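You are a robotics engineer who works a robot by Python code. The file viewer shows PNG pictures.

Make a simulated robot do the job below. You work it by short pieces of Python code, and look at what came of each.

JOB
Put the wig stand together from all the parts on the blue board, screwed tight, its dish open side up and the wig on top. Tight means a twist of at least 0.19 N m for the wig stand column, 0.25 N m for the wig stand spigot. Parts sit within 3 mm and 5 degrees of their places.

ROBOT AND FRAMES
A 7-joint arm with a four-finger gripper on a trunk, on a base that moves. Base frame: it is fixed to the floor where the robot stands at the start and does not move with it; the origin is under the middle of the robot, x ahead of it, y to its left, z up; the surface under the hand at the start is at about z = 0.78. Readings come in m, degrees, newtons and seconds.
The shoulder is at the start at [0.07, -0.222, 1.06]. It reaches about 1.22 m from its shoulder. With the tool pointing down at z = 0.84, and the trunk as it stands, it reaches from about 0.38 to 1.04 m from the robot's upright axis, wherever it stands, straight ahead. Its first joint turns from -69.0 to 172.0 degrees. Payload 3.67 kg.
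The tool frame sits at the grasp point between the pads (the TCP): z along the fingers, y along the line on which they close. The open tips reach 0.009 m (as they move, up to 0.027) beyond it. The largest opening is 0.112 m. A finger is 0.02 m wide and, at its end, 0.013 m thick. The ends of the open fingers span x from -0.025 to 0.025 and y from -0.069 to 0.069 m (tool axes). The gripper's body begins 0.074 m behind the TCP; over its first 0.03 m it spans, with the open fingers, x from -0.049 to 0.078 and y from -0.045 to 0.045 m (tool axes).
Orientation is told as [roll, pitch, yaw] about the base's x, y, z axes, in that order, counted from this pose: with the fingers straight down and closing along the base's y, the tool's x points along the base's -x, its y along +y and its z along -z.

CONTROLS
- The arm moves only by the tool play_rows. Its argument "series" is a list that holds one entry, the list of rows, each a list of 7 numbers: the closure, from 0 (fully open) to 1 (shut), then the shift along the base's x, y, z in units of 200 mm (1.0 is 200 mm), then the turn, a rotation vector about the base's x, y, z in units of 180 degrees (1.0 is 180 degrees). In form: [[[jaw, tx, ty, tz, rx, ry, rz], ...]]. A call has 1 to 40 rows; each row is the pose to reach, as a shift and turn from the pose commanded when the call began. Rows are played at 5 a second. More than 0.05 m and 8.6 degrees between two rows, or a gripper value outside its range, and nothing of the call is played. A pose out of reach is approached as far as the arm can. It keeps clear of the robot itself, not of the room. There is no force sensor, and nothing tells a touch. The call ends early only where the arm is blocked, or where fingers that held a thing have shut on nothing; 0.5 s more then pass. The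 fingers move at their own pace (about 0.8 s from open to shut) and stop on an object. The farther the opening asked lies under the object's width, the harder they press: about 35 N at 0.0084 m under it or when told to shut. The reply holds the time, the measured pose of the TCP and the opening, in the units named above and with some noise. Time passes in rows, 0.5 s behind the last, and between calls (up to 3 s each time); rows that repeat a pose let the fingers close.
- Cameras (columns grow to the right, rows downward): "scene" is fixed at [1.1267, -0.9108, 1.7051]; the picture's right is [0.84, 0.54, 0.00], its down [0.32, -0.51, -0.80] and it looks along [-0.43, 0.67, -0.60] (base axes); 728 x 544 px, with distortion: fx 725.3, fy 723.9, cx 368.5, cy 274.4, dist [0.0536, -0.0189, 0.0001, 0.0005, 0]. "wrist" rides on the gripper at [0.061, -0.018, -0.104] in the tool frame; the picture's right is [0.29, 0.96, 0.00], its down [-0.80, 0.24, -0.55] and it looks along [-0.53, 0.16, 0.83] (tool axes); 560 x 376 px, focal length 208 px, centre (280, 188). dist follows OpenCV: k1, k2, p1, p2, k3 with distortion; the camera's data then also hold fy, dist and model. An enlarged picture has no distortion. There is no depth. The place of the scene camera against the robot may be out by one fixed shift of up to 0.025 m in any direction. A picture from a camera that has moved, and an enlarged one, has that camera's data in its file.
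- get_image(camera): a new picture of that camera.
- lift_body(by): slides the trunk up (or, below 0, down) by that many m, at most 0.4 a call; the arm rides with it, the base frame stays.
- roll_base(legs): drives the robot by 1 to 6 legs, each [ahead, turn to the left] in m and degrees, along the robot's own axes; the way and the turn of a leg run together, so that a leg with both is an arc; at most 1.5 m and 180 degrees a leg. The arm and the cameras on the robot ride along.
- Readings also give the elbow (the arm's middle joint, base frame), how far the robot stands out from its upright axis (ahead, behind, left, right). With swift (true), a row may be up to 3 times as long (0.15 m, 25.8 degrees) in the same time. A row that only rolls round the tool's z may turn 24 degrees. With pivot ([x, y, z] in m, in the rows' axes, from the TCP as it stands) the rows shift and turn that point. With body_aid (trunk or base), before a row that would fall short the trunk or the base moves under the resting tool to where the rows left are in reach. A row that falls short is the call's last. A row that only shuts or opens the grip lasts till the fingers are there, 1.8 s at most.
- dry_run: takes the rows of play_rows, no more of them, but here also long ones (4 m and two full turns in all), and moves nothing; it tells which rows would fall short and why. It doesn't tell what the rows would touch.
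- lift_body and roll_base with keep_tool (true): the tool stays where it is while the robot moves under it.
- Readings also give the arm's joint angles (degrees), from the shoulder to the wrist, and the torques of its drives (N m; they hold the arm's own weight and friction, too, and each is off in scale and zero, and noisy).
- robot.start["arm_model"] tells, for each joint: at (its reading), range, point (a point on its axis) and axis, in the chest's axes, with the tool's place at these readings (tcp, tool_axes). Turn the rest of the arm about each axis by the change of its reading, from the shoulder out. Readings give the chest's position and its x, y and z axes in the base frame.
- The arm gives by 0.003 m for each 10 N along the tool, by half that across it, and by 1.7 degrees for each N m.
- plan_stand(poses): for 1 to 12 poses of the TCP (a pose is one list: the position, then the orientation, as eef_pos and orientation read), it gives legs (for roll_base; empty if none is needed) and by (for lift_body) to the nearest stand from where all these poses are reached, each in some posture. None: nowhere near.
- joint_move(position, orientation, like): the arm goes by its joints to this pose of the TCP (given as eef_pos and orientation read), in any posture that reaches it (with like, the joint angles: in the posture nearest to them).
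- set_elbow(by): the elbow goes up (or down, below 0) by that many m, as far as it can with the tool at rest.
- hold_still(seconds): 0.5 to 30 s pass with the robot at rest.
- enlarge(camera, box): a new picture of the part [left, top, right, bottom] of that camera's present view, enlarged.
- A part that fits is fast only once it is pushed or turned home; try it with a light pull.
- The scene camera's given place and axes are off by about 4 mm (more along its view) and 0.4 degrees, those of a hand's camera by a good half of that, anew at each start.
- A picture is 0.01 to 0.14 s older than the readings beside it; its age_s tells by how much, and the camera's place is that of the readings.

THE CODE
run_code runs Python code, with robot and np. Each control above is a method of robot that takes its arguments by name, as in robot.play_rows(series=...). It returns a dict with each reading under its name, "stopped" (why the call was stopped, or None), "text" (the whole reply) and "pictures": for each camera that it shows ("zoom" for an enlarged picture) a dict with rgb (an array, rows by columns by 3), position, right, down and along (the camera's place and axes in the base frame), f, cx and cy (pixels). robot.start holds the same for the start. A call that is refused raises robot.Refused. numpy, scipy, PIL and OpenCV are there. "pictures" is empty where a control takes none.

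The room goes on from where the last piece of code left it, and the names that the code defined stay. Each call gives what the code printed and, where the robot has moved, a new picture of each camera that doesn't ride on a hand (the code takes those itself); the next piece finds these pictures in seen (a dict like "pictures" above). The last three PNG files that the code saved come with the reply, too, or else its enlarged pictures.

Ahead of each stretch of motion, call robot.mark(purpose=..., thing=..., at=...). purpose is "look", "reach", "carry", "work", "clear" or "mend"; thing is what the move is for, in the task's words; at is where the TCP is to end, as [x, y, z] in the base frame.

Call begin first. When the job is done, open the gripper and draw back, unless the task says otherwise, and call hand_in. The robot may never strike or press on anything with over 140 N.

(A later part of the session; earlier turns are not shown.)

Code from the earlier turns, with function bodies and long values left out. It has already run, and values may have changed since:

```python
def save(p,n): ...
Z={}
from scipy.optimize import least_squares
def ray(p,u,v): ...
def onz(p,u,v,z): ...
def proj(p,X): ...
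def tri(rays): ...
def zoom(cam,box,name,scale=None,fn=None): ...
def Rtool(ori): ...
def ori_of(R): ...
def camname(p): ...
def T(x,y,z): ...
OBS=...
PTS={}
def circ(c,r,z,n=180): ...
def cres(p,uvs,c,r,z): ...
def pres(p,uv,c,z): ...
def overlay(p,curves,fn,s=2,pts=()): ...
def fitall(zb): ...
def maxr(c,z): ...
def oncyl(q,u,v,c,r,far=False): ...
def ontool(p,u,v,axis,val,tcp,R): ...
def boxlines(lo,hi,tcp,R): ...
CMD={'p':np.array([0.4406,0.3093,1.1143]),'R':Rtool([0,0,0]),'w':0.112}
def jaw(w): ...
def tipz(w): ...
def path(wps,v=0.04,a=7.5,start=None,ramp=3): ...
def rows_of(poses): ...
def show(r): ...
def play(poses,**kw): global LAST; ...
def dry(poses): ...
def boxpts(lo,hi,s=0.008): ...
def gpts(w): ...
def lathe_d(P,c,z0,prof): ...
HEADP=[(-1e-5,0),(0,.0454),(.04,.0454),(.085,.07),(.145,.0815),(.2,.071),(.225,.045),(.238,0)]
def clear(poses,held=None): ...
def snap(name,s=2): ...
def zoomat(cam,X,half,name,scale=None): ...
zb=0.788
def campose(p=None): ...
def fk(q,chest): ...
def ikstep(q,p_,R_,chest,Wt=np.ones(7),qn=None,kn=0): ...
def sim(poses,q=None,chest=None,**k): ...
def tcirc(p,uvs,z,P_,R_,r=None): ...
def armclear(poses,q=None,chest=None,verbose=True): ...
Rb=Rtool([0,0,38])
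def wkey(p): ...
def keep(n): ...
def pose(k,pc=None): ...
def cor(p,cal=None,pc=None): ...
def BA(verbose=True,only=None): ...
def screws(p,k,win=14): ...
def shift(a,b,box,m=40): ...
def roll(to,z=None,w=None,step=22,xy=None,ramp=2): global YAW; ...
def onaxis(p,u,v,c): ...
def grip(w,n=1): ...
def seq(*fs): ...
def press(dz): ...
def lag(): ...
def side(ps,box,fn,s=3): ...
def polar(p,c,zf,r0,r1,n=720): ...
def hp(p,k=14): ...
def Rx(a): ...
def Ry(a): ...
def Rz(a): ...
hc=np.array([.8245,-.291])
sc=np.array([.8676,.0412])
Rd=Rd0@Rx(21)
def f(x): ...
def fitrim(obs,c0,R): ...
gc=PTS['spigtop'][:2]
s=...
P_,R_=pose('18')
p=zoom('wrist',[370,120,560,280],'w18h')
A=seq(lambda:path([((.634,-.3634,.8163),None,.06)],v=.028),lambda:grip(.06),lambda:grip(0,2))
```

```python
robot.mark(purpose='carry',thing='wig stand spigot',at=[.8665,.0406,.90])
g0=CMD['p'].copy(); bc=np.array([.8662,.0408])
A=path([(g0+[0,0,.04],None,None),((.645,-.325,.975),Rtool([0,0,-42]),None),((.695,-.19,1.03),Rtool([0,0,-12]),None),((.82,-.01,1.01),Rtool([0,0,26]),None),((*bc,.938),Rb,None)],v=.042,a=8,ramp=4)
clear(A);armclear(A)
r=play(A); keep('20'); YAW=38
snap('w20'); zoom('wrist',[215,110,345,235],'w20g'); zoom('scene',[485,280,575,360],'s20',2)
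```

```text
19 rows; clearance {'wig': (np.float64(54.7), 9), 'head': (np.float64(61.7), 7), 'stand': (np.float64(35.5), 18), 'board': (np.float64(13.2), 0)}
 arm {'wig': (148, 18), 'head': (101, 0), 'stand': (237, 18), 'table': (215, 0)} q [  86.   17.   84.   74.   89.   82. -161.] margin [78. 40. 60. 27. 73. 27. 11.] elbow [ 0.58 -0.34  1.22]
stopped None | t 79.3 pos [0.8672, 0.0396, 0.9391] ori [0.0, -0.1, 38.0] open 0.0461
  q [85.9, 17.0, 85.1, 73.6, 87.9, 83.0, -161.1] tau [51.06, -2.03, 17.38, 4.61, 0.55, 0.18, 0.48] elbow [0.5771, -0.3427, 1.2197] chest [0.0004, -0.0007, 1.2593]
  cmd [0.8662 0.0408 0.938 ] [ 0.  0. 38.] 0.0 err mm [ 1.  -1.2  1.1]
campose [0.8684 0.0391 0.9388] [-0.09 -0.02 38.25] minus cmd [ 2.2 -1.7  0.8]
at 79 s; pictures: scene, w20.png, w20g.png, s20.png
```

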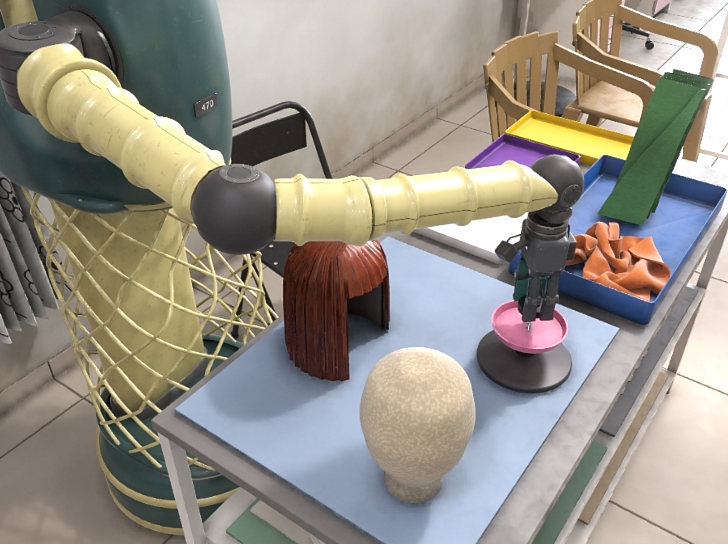

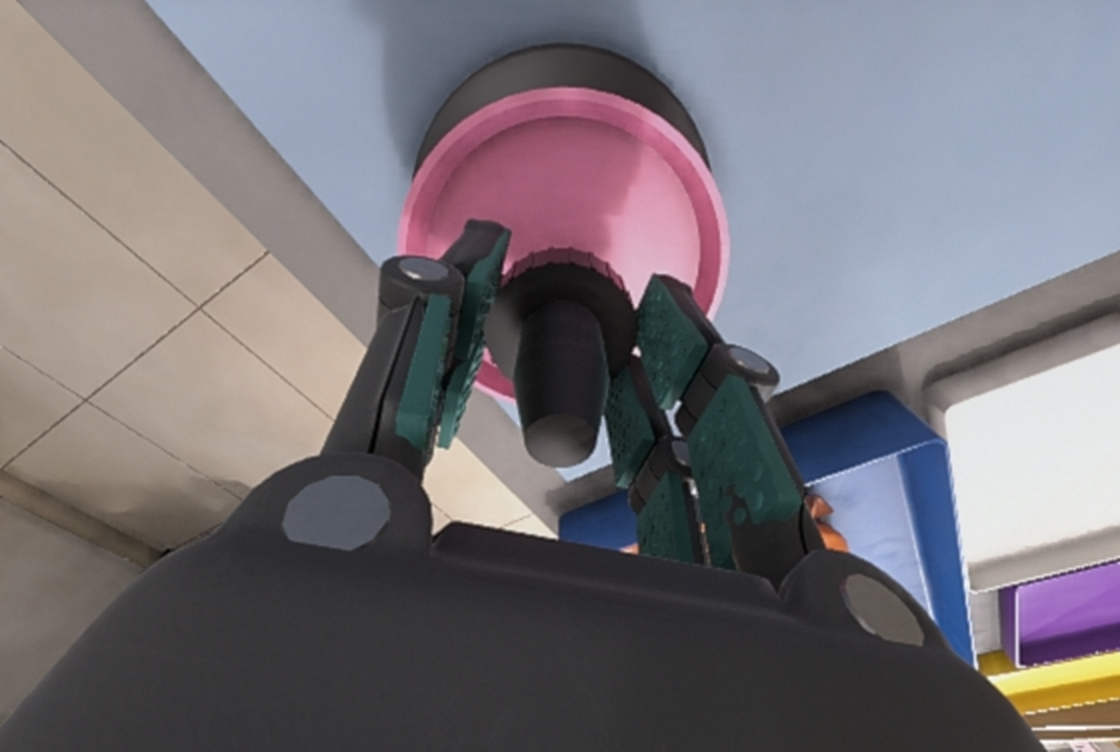

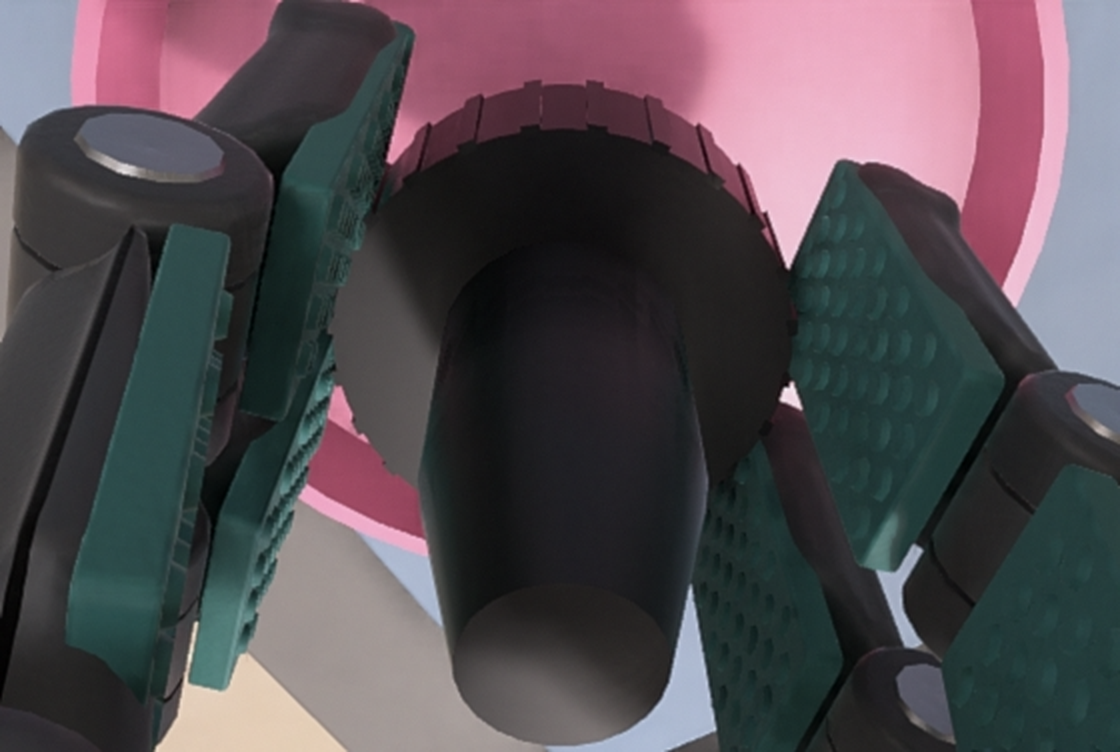

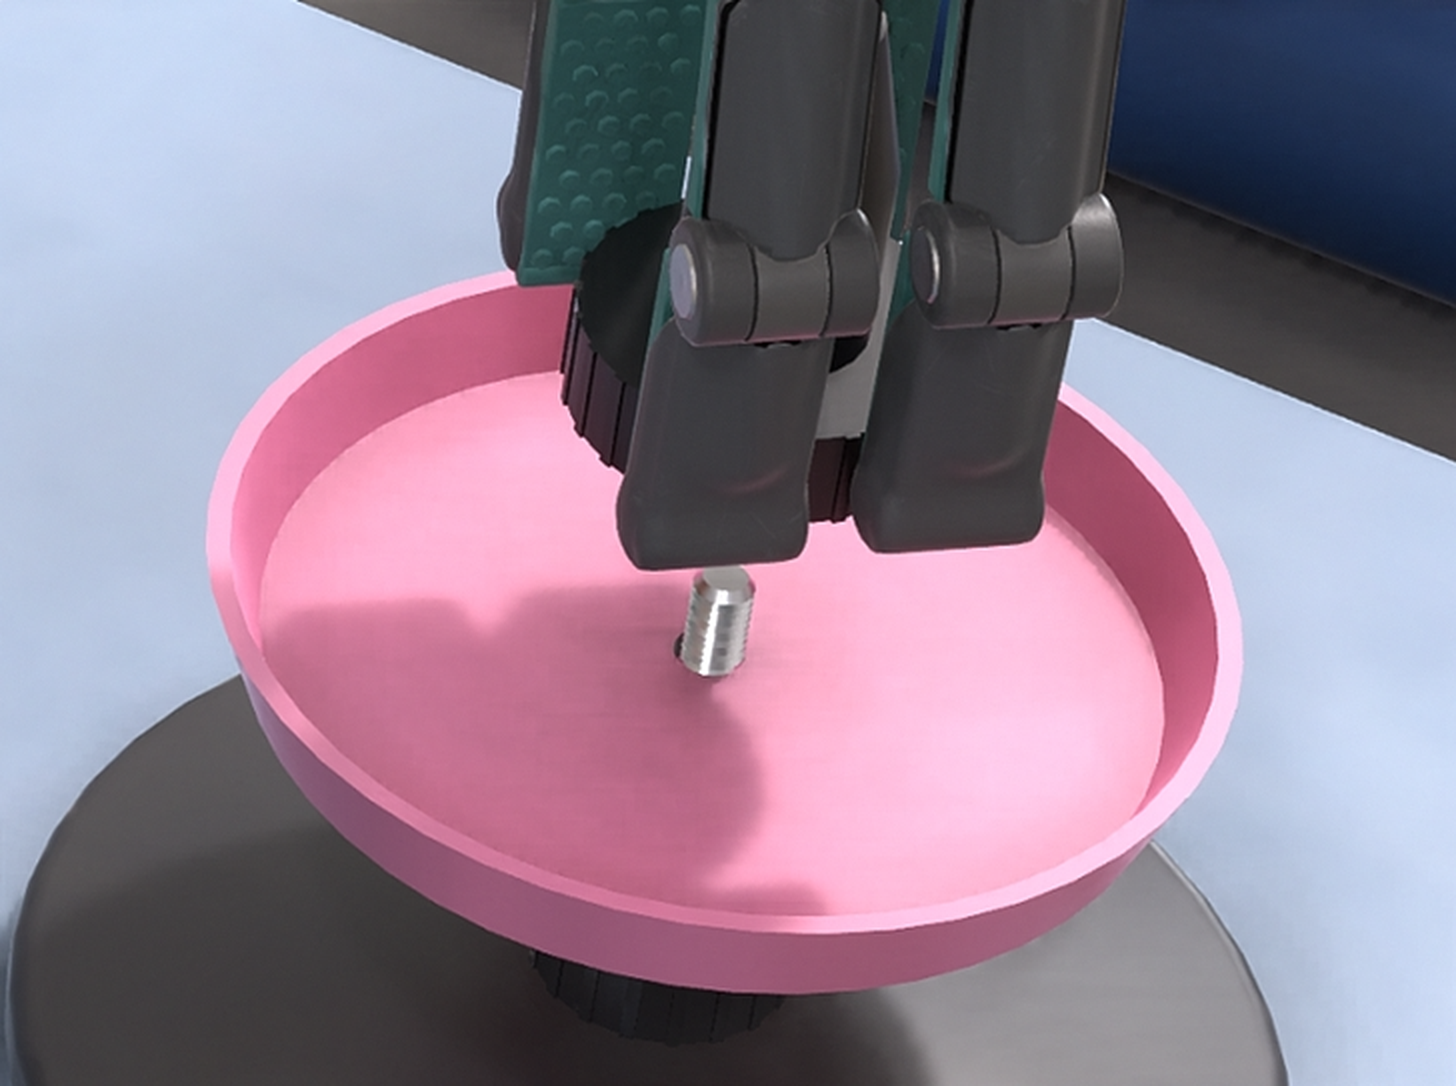

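```python
P_,R_=pose('20')
for z in (.029,.030,.031):
    print(z,'top',ontool(Z['w20g'],563/2,663/2,2,z-.0616,P_,R_)[:2]*1e3,'bot',tcirc(Z['w20g'],np.array([(424,126),(472,96),(533,80),(595,80),(655,97),(706,127),(744,166)])/2,z,P_,R_,.0246)[0],'collar top',tcirc(Z['w20g'],np.array([(333,330),(350,410),(400,477),(565,128),(440,163),(690,160),(790,330),(760,440)])/2,z-.0141,P_,R_)[0],
    'botS',tcirc(Z['s20'],np.array([(560,370),(563,404),(580,436),(607,465),(818,521),(842,520)])/2,z,P_,R_,.0245)[0])
for z in (.061,.062,.063): print(z,'dish',tcirc(Z['w20'],np.array([(399,240),(418,170),(475,110),(565,87),(650,110),(710,170),(730,240),(718,305),(500,396)])/2,z,P_,R_))
st=onaxis(Z['s20'],726/2,581/2,sc);print(st,R_.T@(st-P_),P_)
print(shift(Z['w3'],Z['w20'],(230,15,330,38),10))
```

```text
0.029 top [ 0.6765 -0.2409] bot [ 0.1103  0.089  20.    ] collar top [ 0.2927 -0.0444 23.8289] botS [-0.0127  1.4671 20.    ]
0.03 top [-0.2036  0.0275] bot [-0.1404  0.1964 20.    ] collar top [-0.2265  0.1147 24.0365] botS [-0.4511  2.5829 20.    ]
0.031 top [-1.0837  0.2959] bot [-0.3907  0.3037 20.    ] collar top [-0.7457  0.2737 24.2441] botS [-0.8895  3.6986 20.    ]
0.061 dish (array([ 1.1223,  0.986 , 65.2932]), np.float64(0.4855048906393239))
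0.062 dish (array([ 0.757 ,  1.1059, 65.6991]), np.float64(0.48852280537818593))
0.063 dish (array([ 0.3918,  1.2257, 66.105 ]), np.float64(0.4915407213594708))
[0.8678 0.0412 0.8783] [-0.0008  0.0021  0.0605] [0.8684 0.0391 0.9388]
[ 2.3256 -0.4453  0.9219]
at 79 s; pictures: none, as the robot has not moved
```

```python
bc=np.array([.8661,.0409])
A=path([((*bc,.912),None,None)],v=.02)+[(np.array([*bc,z]),Rb,0) for z in (.908,.905,.902)]
r=play(A); keep('21')
if r['eef_pos'][2]-CMD['p'][2]<.0035:
    r=play([(np.array([*bc,z]),Rb,0) for z in (.899,.8965,.895)]); keep('22')
zoom('wrist',[215,110,345,235],'w22g'); zoom('scene',[485,280,575,360],'s22',2)
```

```text
stopped None | t 81.0 pos [0.8665, 0.0411, 0.9041] ori [0.1, -0.2, 38.0] open 0.0461
  q [83.4, 16.7, 84.9, 72.8, 85.9, 81.3, -161.4] tau [50.72, -0.16, 16.05, 7.49, 0.4, 0.94, 0.55] elbow [0.5781, -0.3361, 1.2021] chest [0.001, -0.0001, 1.2599]
  cmd [0.8661 0.0409 0.902 ] [ 0.  0. 38.] 0 err mm [0.4 0.2 2.1]
campose [0.8683 0.0395 0.9032] [-0.04 -0.24 37.98] minus cmd [ 2.2 -1.4  1.2]
stopped None | t 81.8 pos [0.869, 0.0412, 0.9003] ori [-0.1, -0.3, 38.0] open 0.0461
  q [83.3, 16.5, 84.7, 72.4, 85.8, 81.0, -161.5] tau [44.35, -1.64, 13.52, 6.45, 0.42, 0.64, 0.44] elbow [0.5761, -0.3334, 1.1993] chest [-0.001, -0.001, 1.2595]
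  cmd [0.8661 0.0409 0.895 ] [ 0.  0. 38.] 0 err mm [2.9 0.3 5.3]
campose [0.8667 0.0401 0.8993] [-0.19 -0.24 38.06] minus cmd [ 0.6 -0.8  4.3]
at 82 s; pictures: scene, w22g.png, s22.png
```

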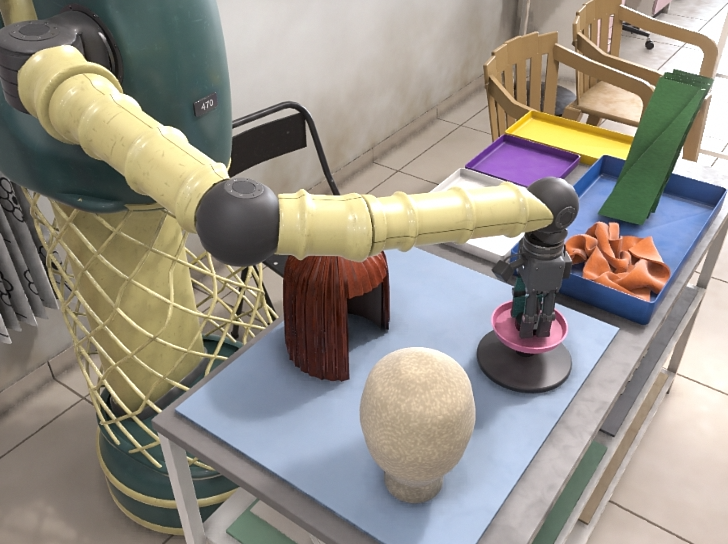

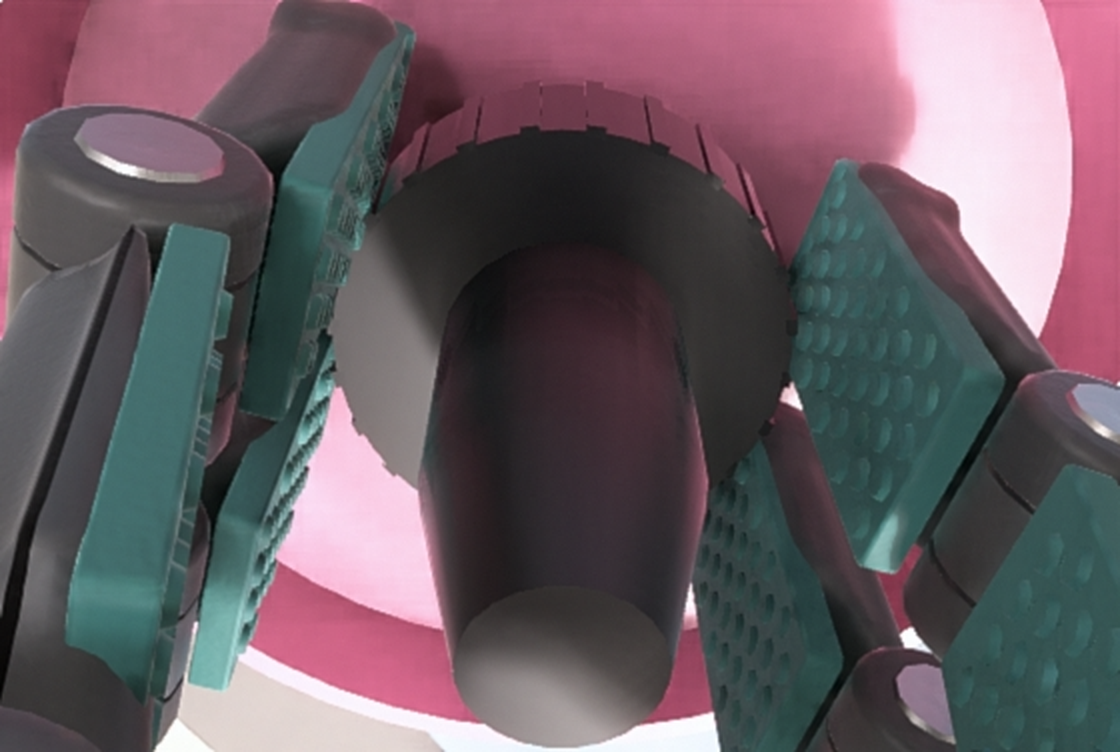

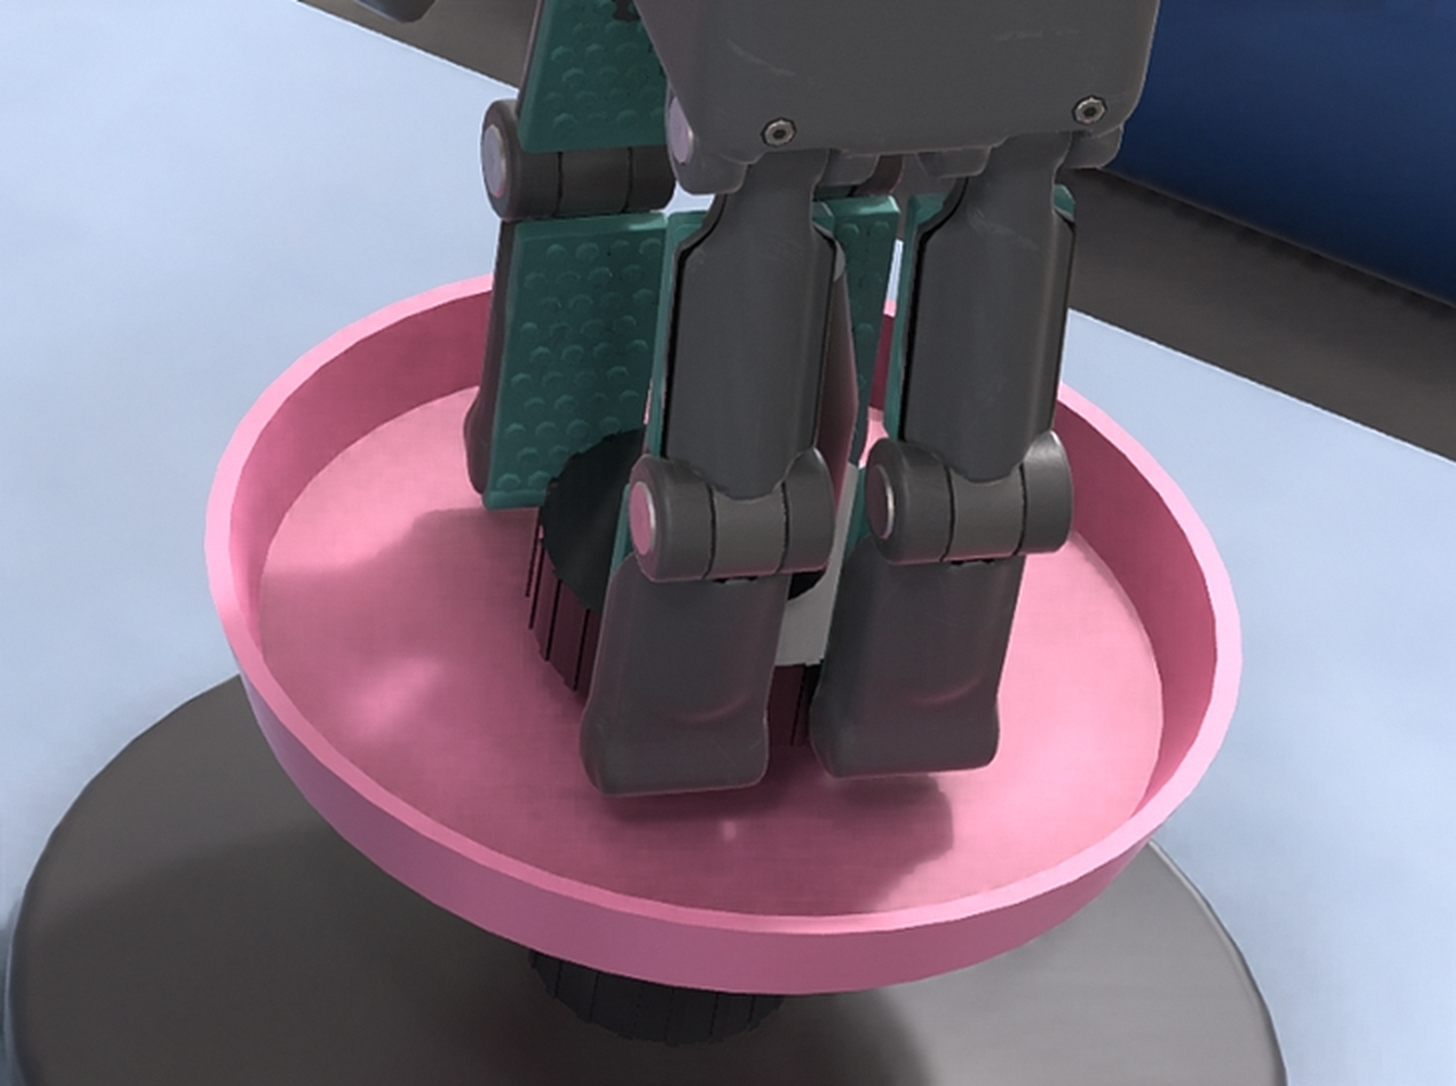

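```python
robot.mark(purpose='work',thing='wig stand spigot',at=[.8665,.0406,.894])
r=play(roll(-287,z=.895,step=20)); keep('23'); print(lag())
zoom('wrist',[215,110,345,235],'w23g'); zoom('scene',[485,280,575,360],'s23',2)
```

```text
stopped None | t 85.8 pos [0.8679, 0.0416, 0.8983] ori [0.0, -0.2, 73.1] open 0.0461
  q [76.2, 16.4, 96.5, 72.3, 76.6, 88.2, 162.2] tau [44.51, -1.17, 13.76, 9.38, 0.37, 0.74, 0.38] elbow [0.5624, -0.3327, 1.1399] chest [-0.0007, -0.001, 1.2592]
  cmd [0.8661 0.0409 0.895 ] [ 0.  0. 73.] 0 err mm [1.8 0.7 3.3]
campose [0.8684 0.0394 0.899 ] [-0.08 -0.17 73.22] minus cmd [ 2.3 -1.5  4. ]
(np.float64(0.22), 0.1, 0.38)
at 86 s; pictures: scene, w23g.png, s23.png
```

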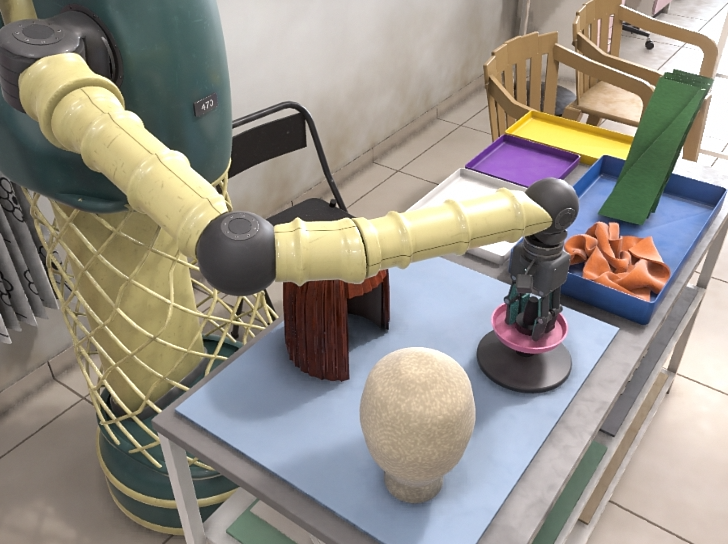

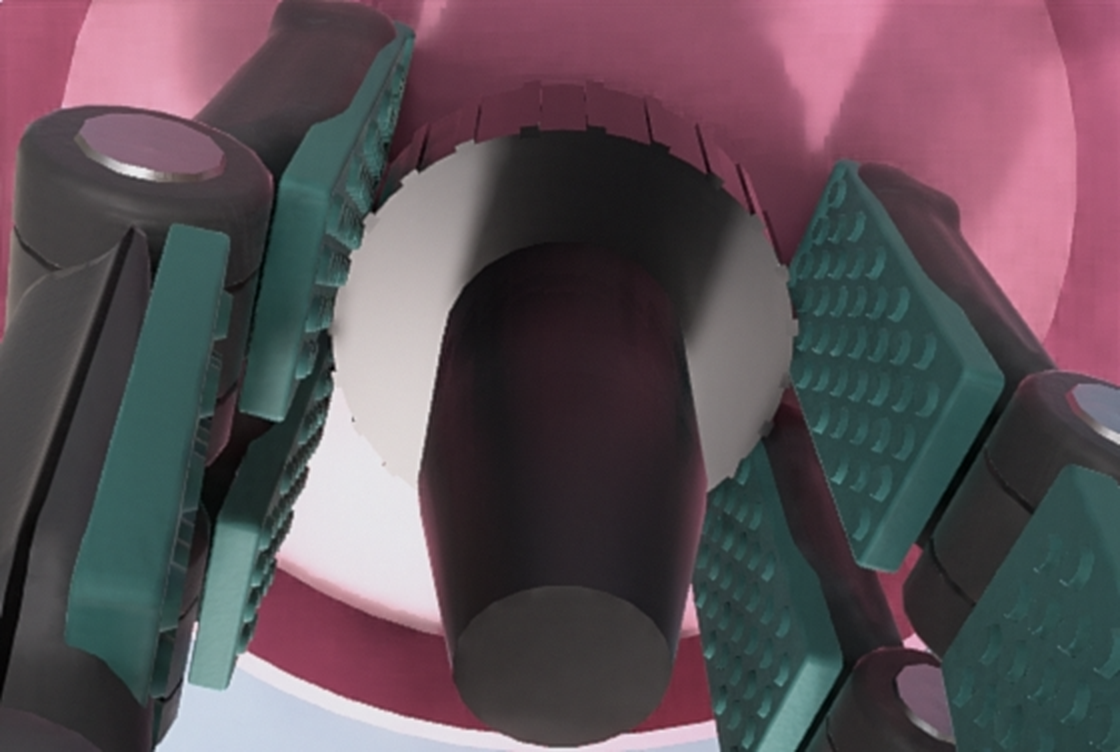

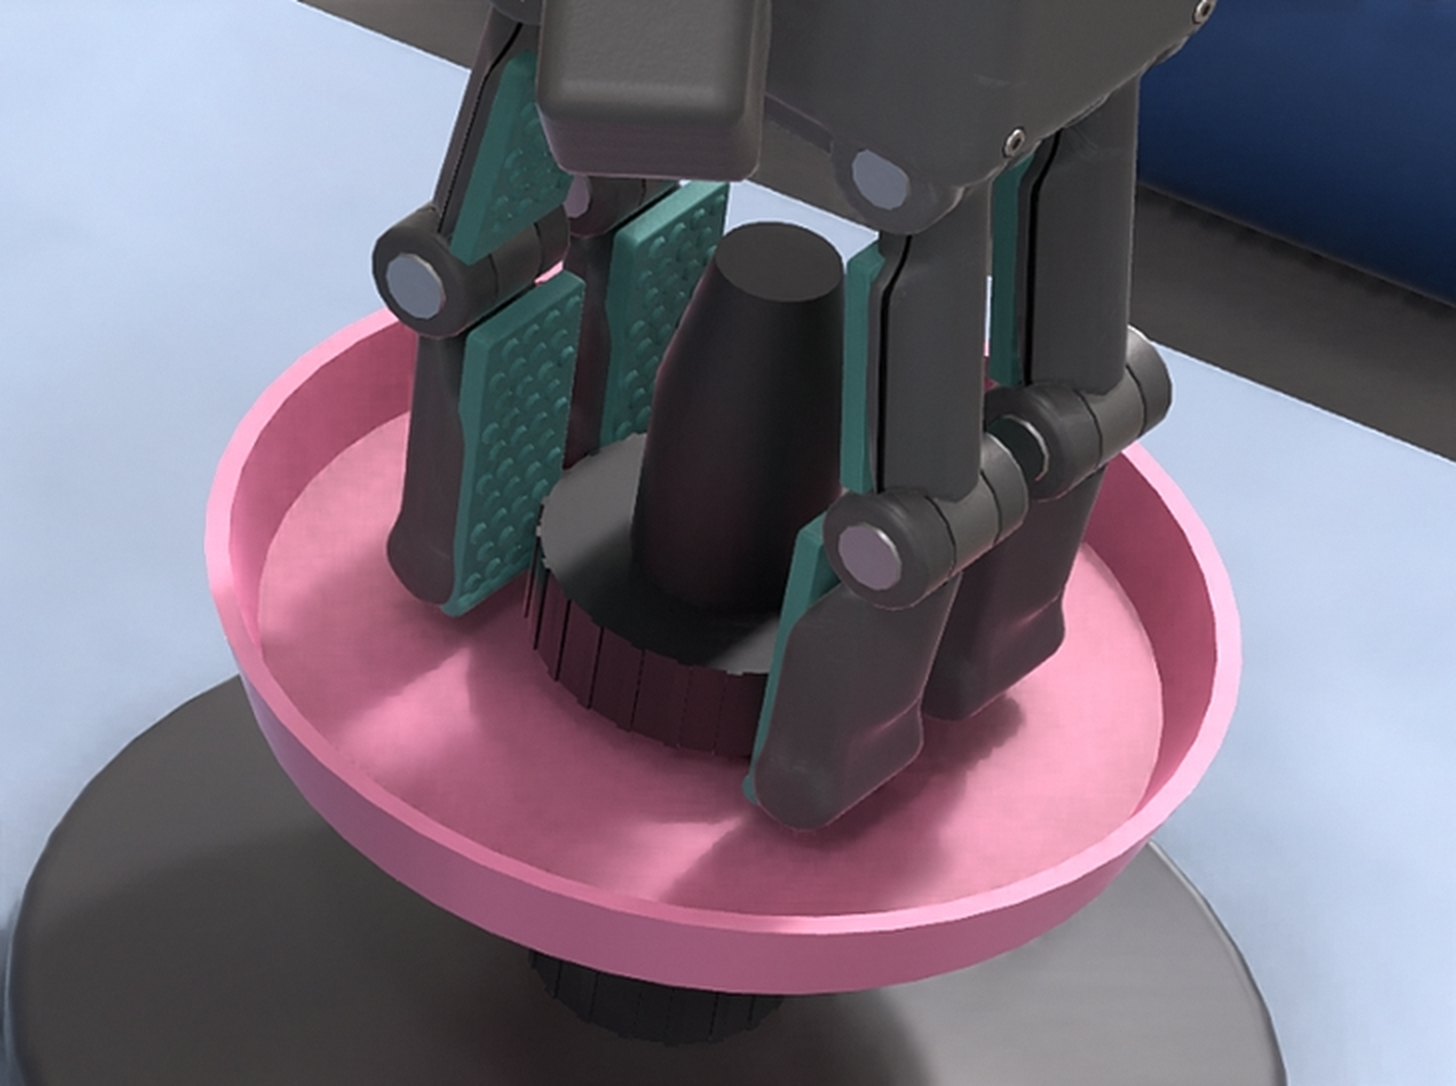

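```python
print(onaxis(Z['s23'],779/2,262/2,sc))
q=cor(Z['s23']);ppm=(proj(q,[*sc,.929])-proj(q,[*sc,.93]))[0]
r=play(seq(lambda:grip(.063),lambda:roll(38,z=.8965,step=23),lambda:grip(0),lambda:roll(-287,z=.894,step=20))); print(lag())
p=zoom('scene',[485,280,575,360],'s24',2)
print(shift(Z['s23'],p,(362,108,418,160),15),ppm)
```

```text
[0.8674 0.0412 0.9316]
stopped None | t 94.2 pos [0.8675, 0.0406, 0.8968] ori [-0.1, 0.1, 72.8] open 0.0461
  q [76.2, 16.4, 96.3, 72.3, 76.6, 88.1, 162.6] tau [48.48, -2.32, 16.38, 9.48, 0.16, 0.16, 0.44] elbow [0.5642, -0.334, 1.14] chest [-0.0007, -0.0009, 1.2591]
  cmd [0.8661 0.0409 0.894 ] [ 0.  0. 73.] 0 err mm [ 1.4 -0.3  2.8]
(np.float64(-0.18), -0.2, 0.44)
[0.0675 3.6085 0.9714] [-0.535   3.0583]
at 94 s; pictures: scene, s24.png
```

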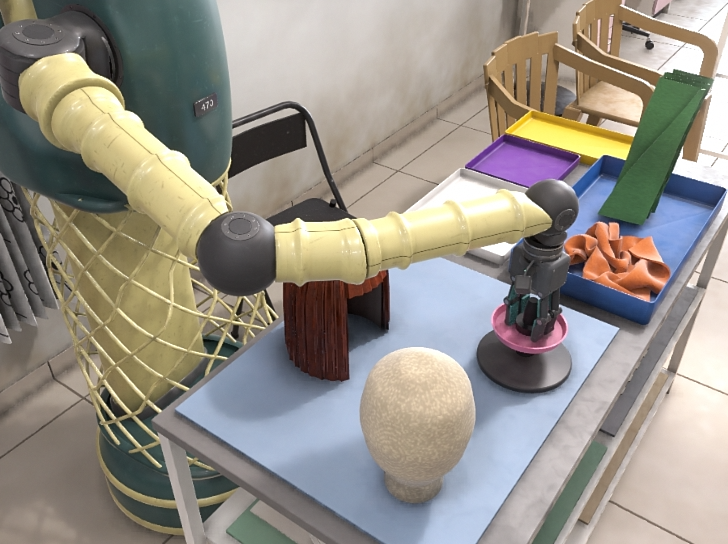

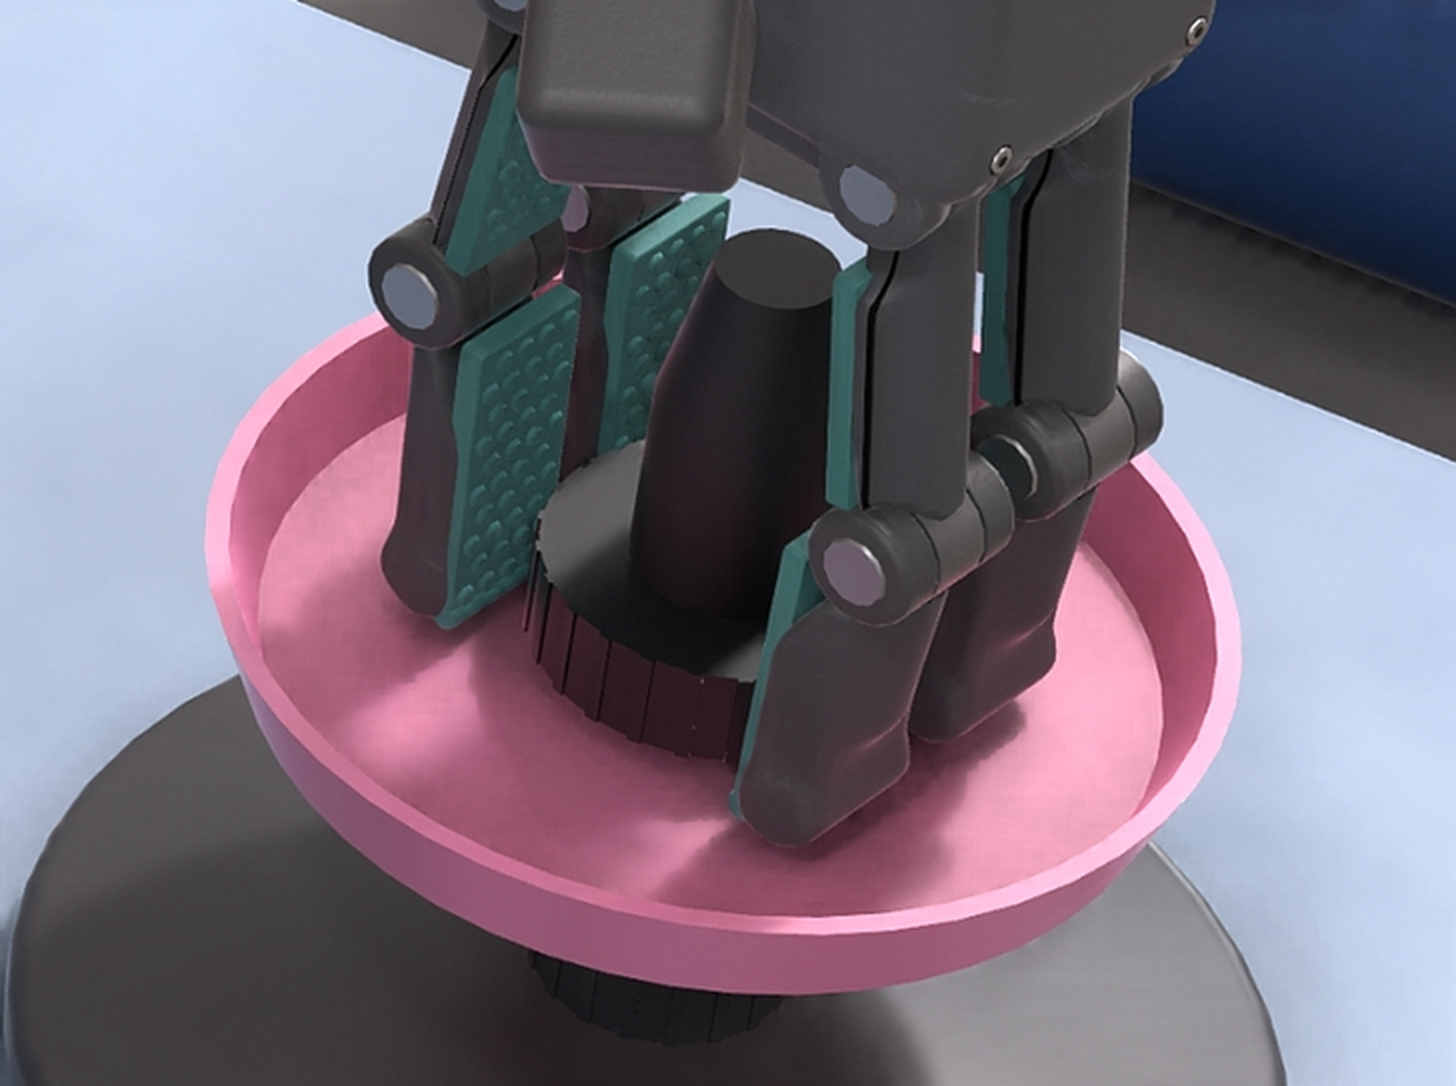

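```python
def toprow(p):
    g=p['rgb'][95:150,383:393].astype(float).mean((1,2)); d=g[:-1]-g[1:]; i=int(np.argmax(d)); w=np.clip(d[i-2:i+3],0,None); return 95+(np.arange(i-2,i+3)*w).sum()/w.sum()
prev=toprow(Z['s24']);print(toprow(Z['s23']),prev)
zz=.8965
for n in (25,26):
    zz-=.0011
    r=play(seq(lambda:grip(.063),lambda:roll(38,z=zz,step=23),lambda:grip(0),lambda:roll(-287,z=zz-.0028,step=20))); print(lag())
    p=zoom('scene',[485,280,575,360],'s%d'%n,2); t=toprow(p); adv=(t-prev)/ppm[1]; print('advance mm',adv); prev=t
    if adv<.9 or lag()[0]>.45: break
```

```text
110.02248569092396 113.51339285714286
stopped None | t 102.9 pos [0.868, 0.0402, 0.8948] ori [-0.1, 0.2, 72.7] open 0.0461
  q [76.1, 16.3, 96.1, 72.1, 76.6, 88.0, 162.6] tau [48.21, -5.93, 15.01, 8.13, 0.94, 0.22, 0.49] elbow [0.5641, -0.3329, 1.1408] chest [-0.0005, -0.0008, 1.2608]
  cmd [0.8661 0.0409 0.8926] [ 0.  0. 73.] 0 err mm [ 1.9 -0.7  2.2]
(np.float64(-0.2), -0.3, 0.49)
advance mm 1.1122687459183003
stopped None | t 111.3 pos [0.8679, 0.0403, 0.8938] ori [0.0, -0.1, 73.0] open 0.0462
  q [76.4, 16.4, 95.5, 72.1, 77.1, 87.4, 162.4] tau [44.84, -1.11, 14.45, 8.0, 0.31, 1.09, 0.48] elbow [0.5663, -0.3332, 1.1449] chest [-0.0004, -0.0005, 1.2607]
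  cmd [0.8661 0.0409 0.8915] [ 0.  0. 73.] 0 err mm [ 1.8 -0.6  2.3]
(np.float64(-0.05), 0.0, 0.48)
advance mm 1.209157532396809
at 111 s; pictures: scene, s25.png, s26.png
```

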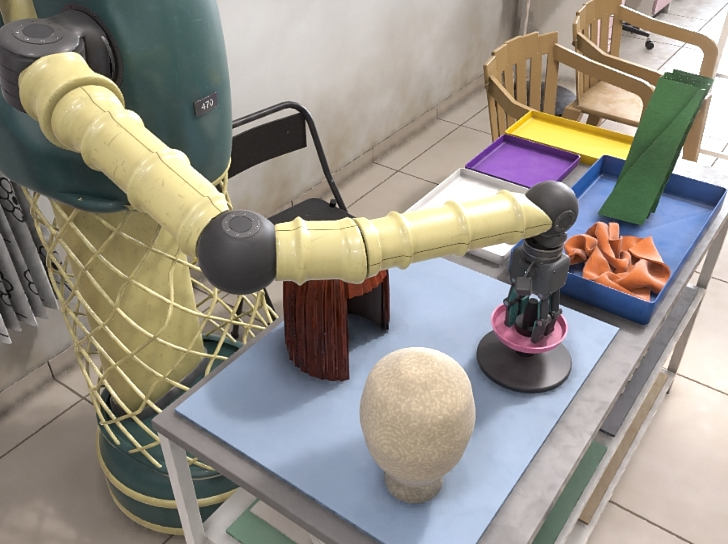

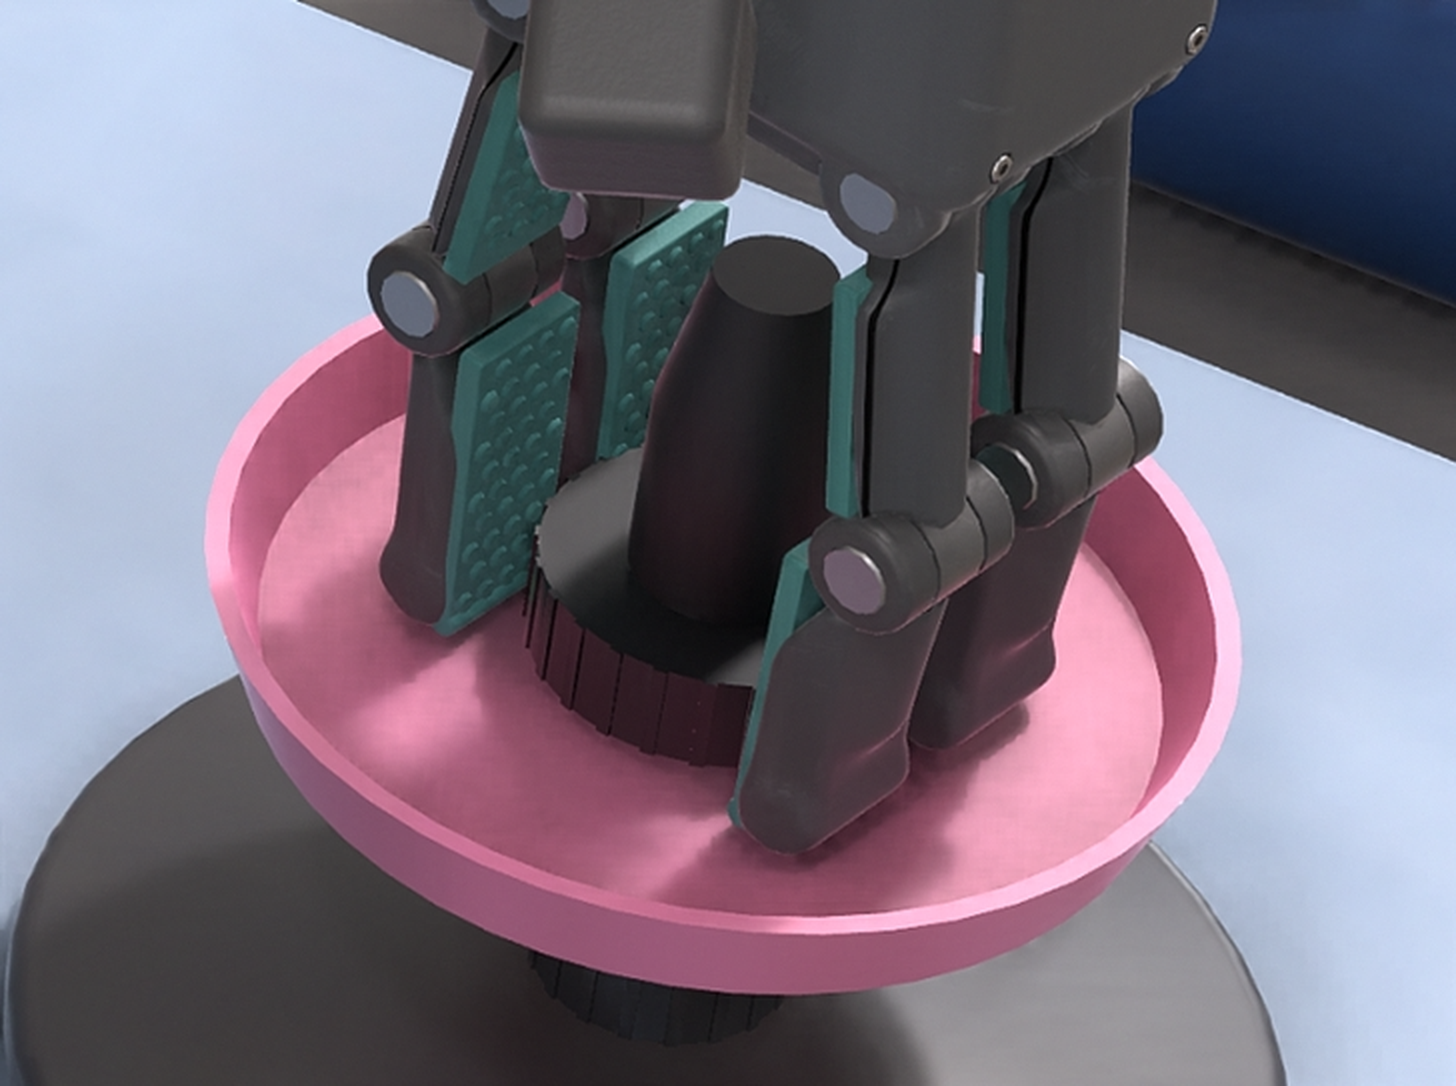

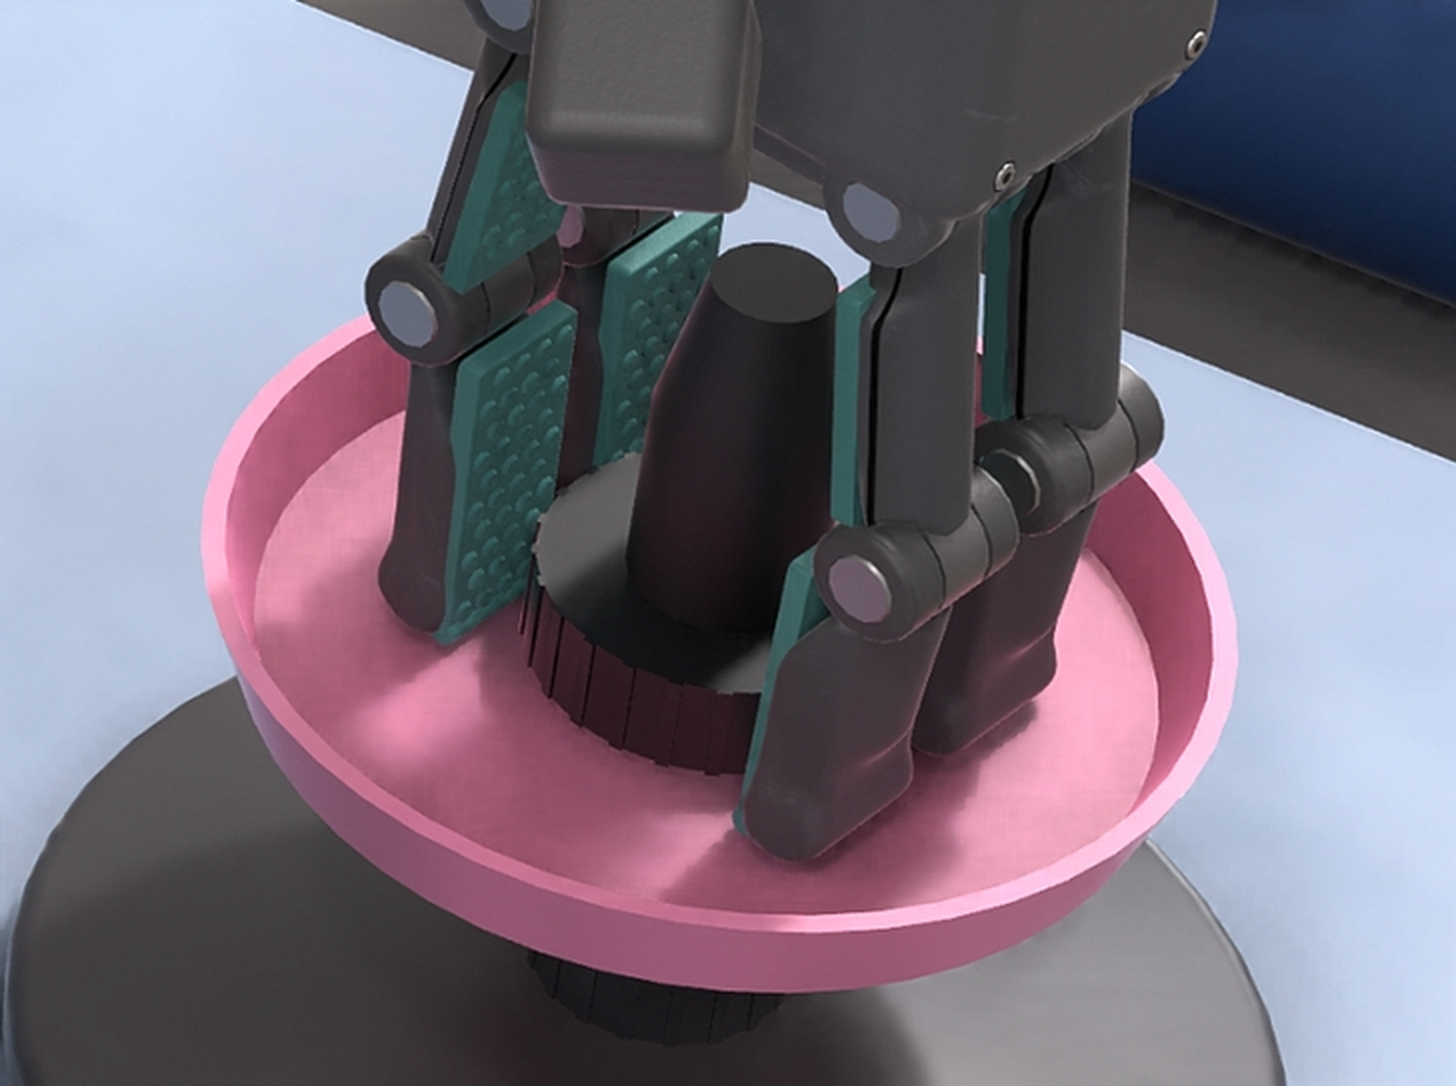

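```python
r=play(seq(lambda:grip(.063),lambda:roll(38,z=.895,step=23),lambda:grip(0),lambda:roll(-52,z=.8905,step=18)))
print('LAG',YAW,lag()); zoom('wrist',[215,110,345,235],'w27a'); zoom('scene',[485,280,575,360],'s27a',2)
while YAW>-280 and lag()[0]+lag()[1]<0.8:
    r=play(roll(max(YAW-40,-287),step=14,ramp=1)); print('LAG',YAW,lag(),toprow(zoom('scene',[485,280,575,360],'s27',2))-prev)
zoom('wrist',[215,110,345,235],'w27');zoom('scene',[485,280,575,360],'s27',2)
side([Z['w27a'],Z['w27']],(150,20,410,376),'a.png',2)
```

```text
stopped None | t 117.3 pos [0.8679, 0.0406, 0.8952] ori [0.0, -0.3, -52.4] open 0.0469
  q [82.5, 16.4, 85.5, 72.1, 84.9, 81.6, -71.3] tau [45.23, -0.23, 12.03, 3.35, -0.2, 0.62, 0.63] elbow [0.5742, -0.334, 1.1896] chest [-0.0009, -0.0013, 1.2599]
  cmd [0.8661 0.0409 0.8905] [  0.   0. -52.] 0 err mm [ 1.8 -0.3  4.7]
LAG -52 (np.float64(-0.23), -0.4, 0.63)
stopped None | t 118.2 pos [0.8682, 0.0407, 0.8951] ori [0.0, -0.2, -92.2] open 0.0469
  q [81.6, 16.3, 87.0, 72.0, 83.8, 82.6, -31.5] tau [43.54, -2.22, 12.83, 6.96, 0.59, 0.67, 0.52] elbow [0.5744, -0.3317, 1.1836] chest [-0.0005, -0.0014, 1.2601]
  cmd [0.8661 0.0409 0.8905] [  0.   0. -92.] 0 err mm [ 2.1 -0.2  4.6]
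LAG -92 (np.float64(-0.1), -0.2, 0.52) 1.5632498471798328
stopped None | t 119.2 pos [0.8687, 0.0418, 0.8955] ori [0.2, 0.1, -131.0] open 0.0469
  q [80.8, 16.5, 88.5, 72.2, 82.5, 83.2, 7.3] tau [42.01, 0.11, 11.19, 7.08, 1.72, 2.11, 1.23] elbow [0.5726, -0.3375, 1.1769] chest [0.0008, 0.0013, 1.2591]
  cmd [0.8661 0.0409 0.8905] [   0.    0. -132.] 0 err mm [2.6 0.9 5. ]
LAG -132 (np.float64(1.04), 1.0, 1.23) -3.1586141114657664
at 119 s; pictures: scene, w27.png, s27.png, a.png
```

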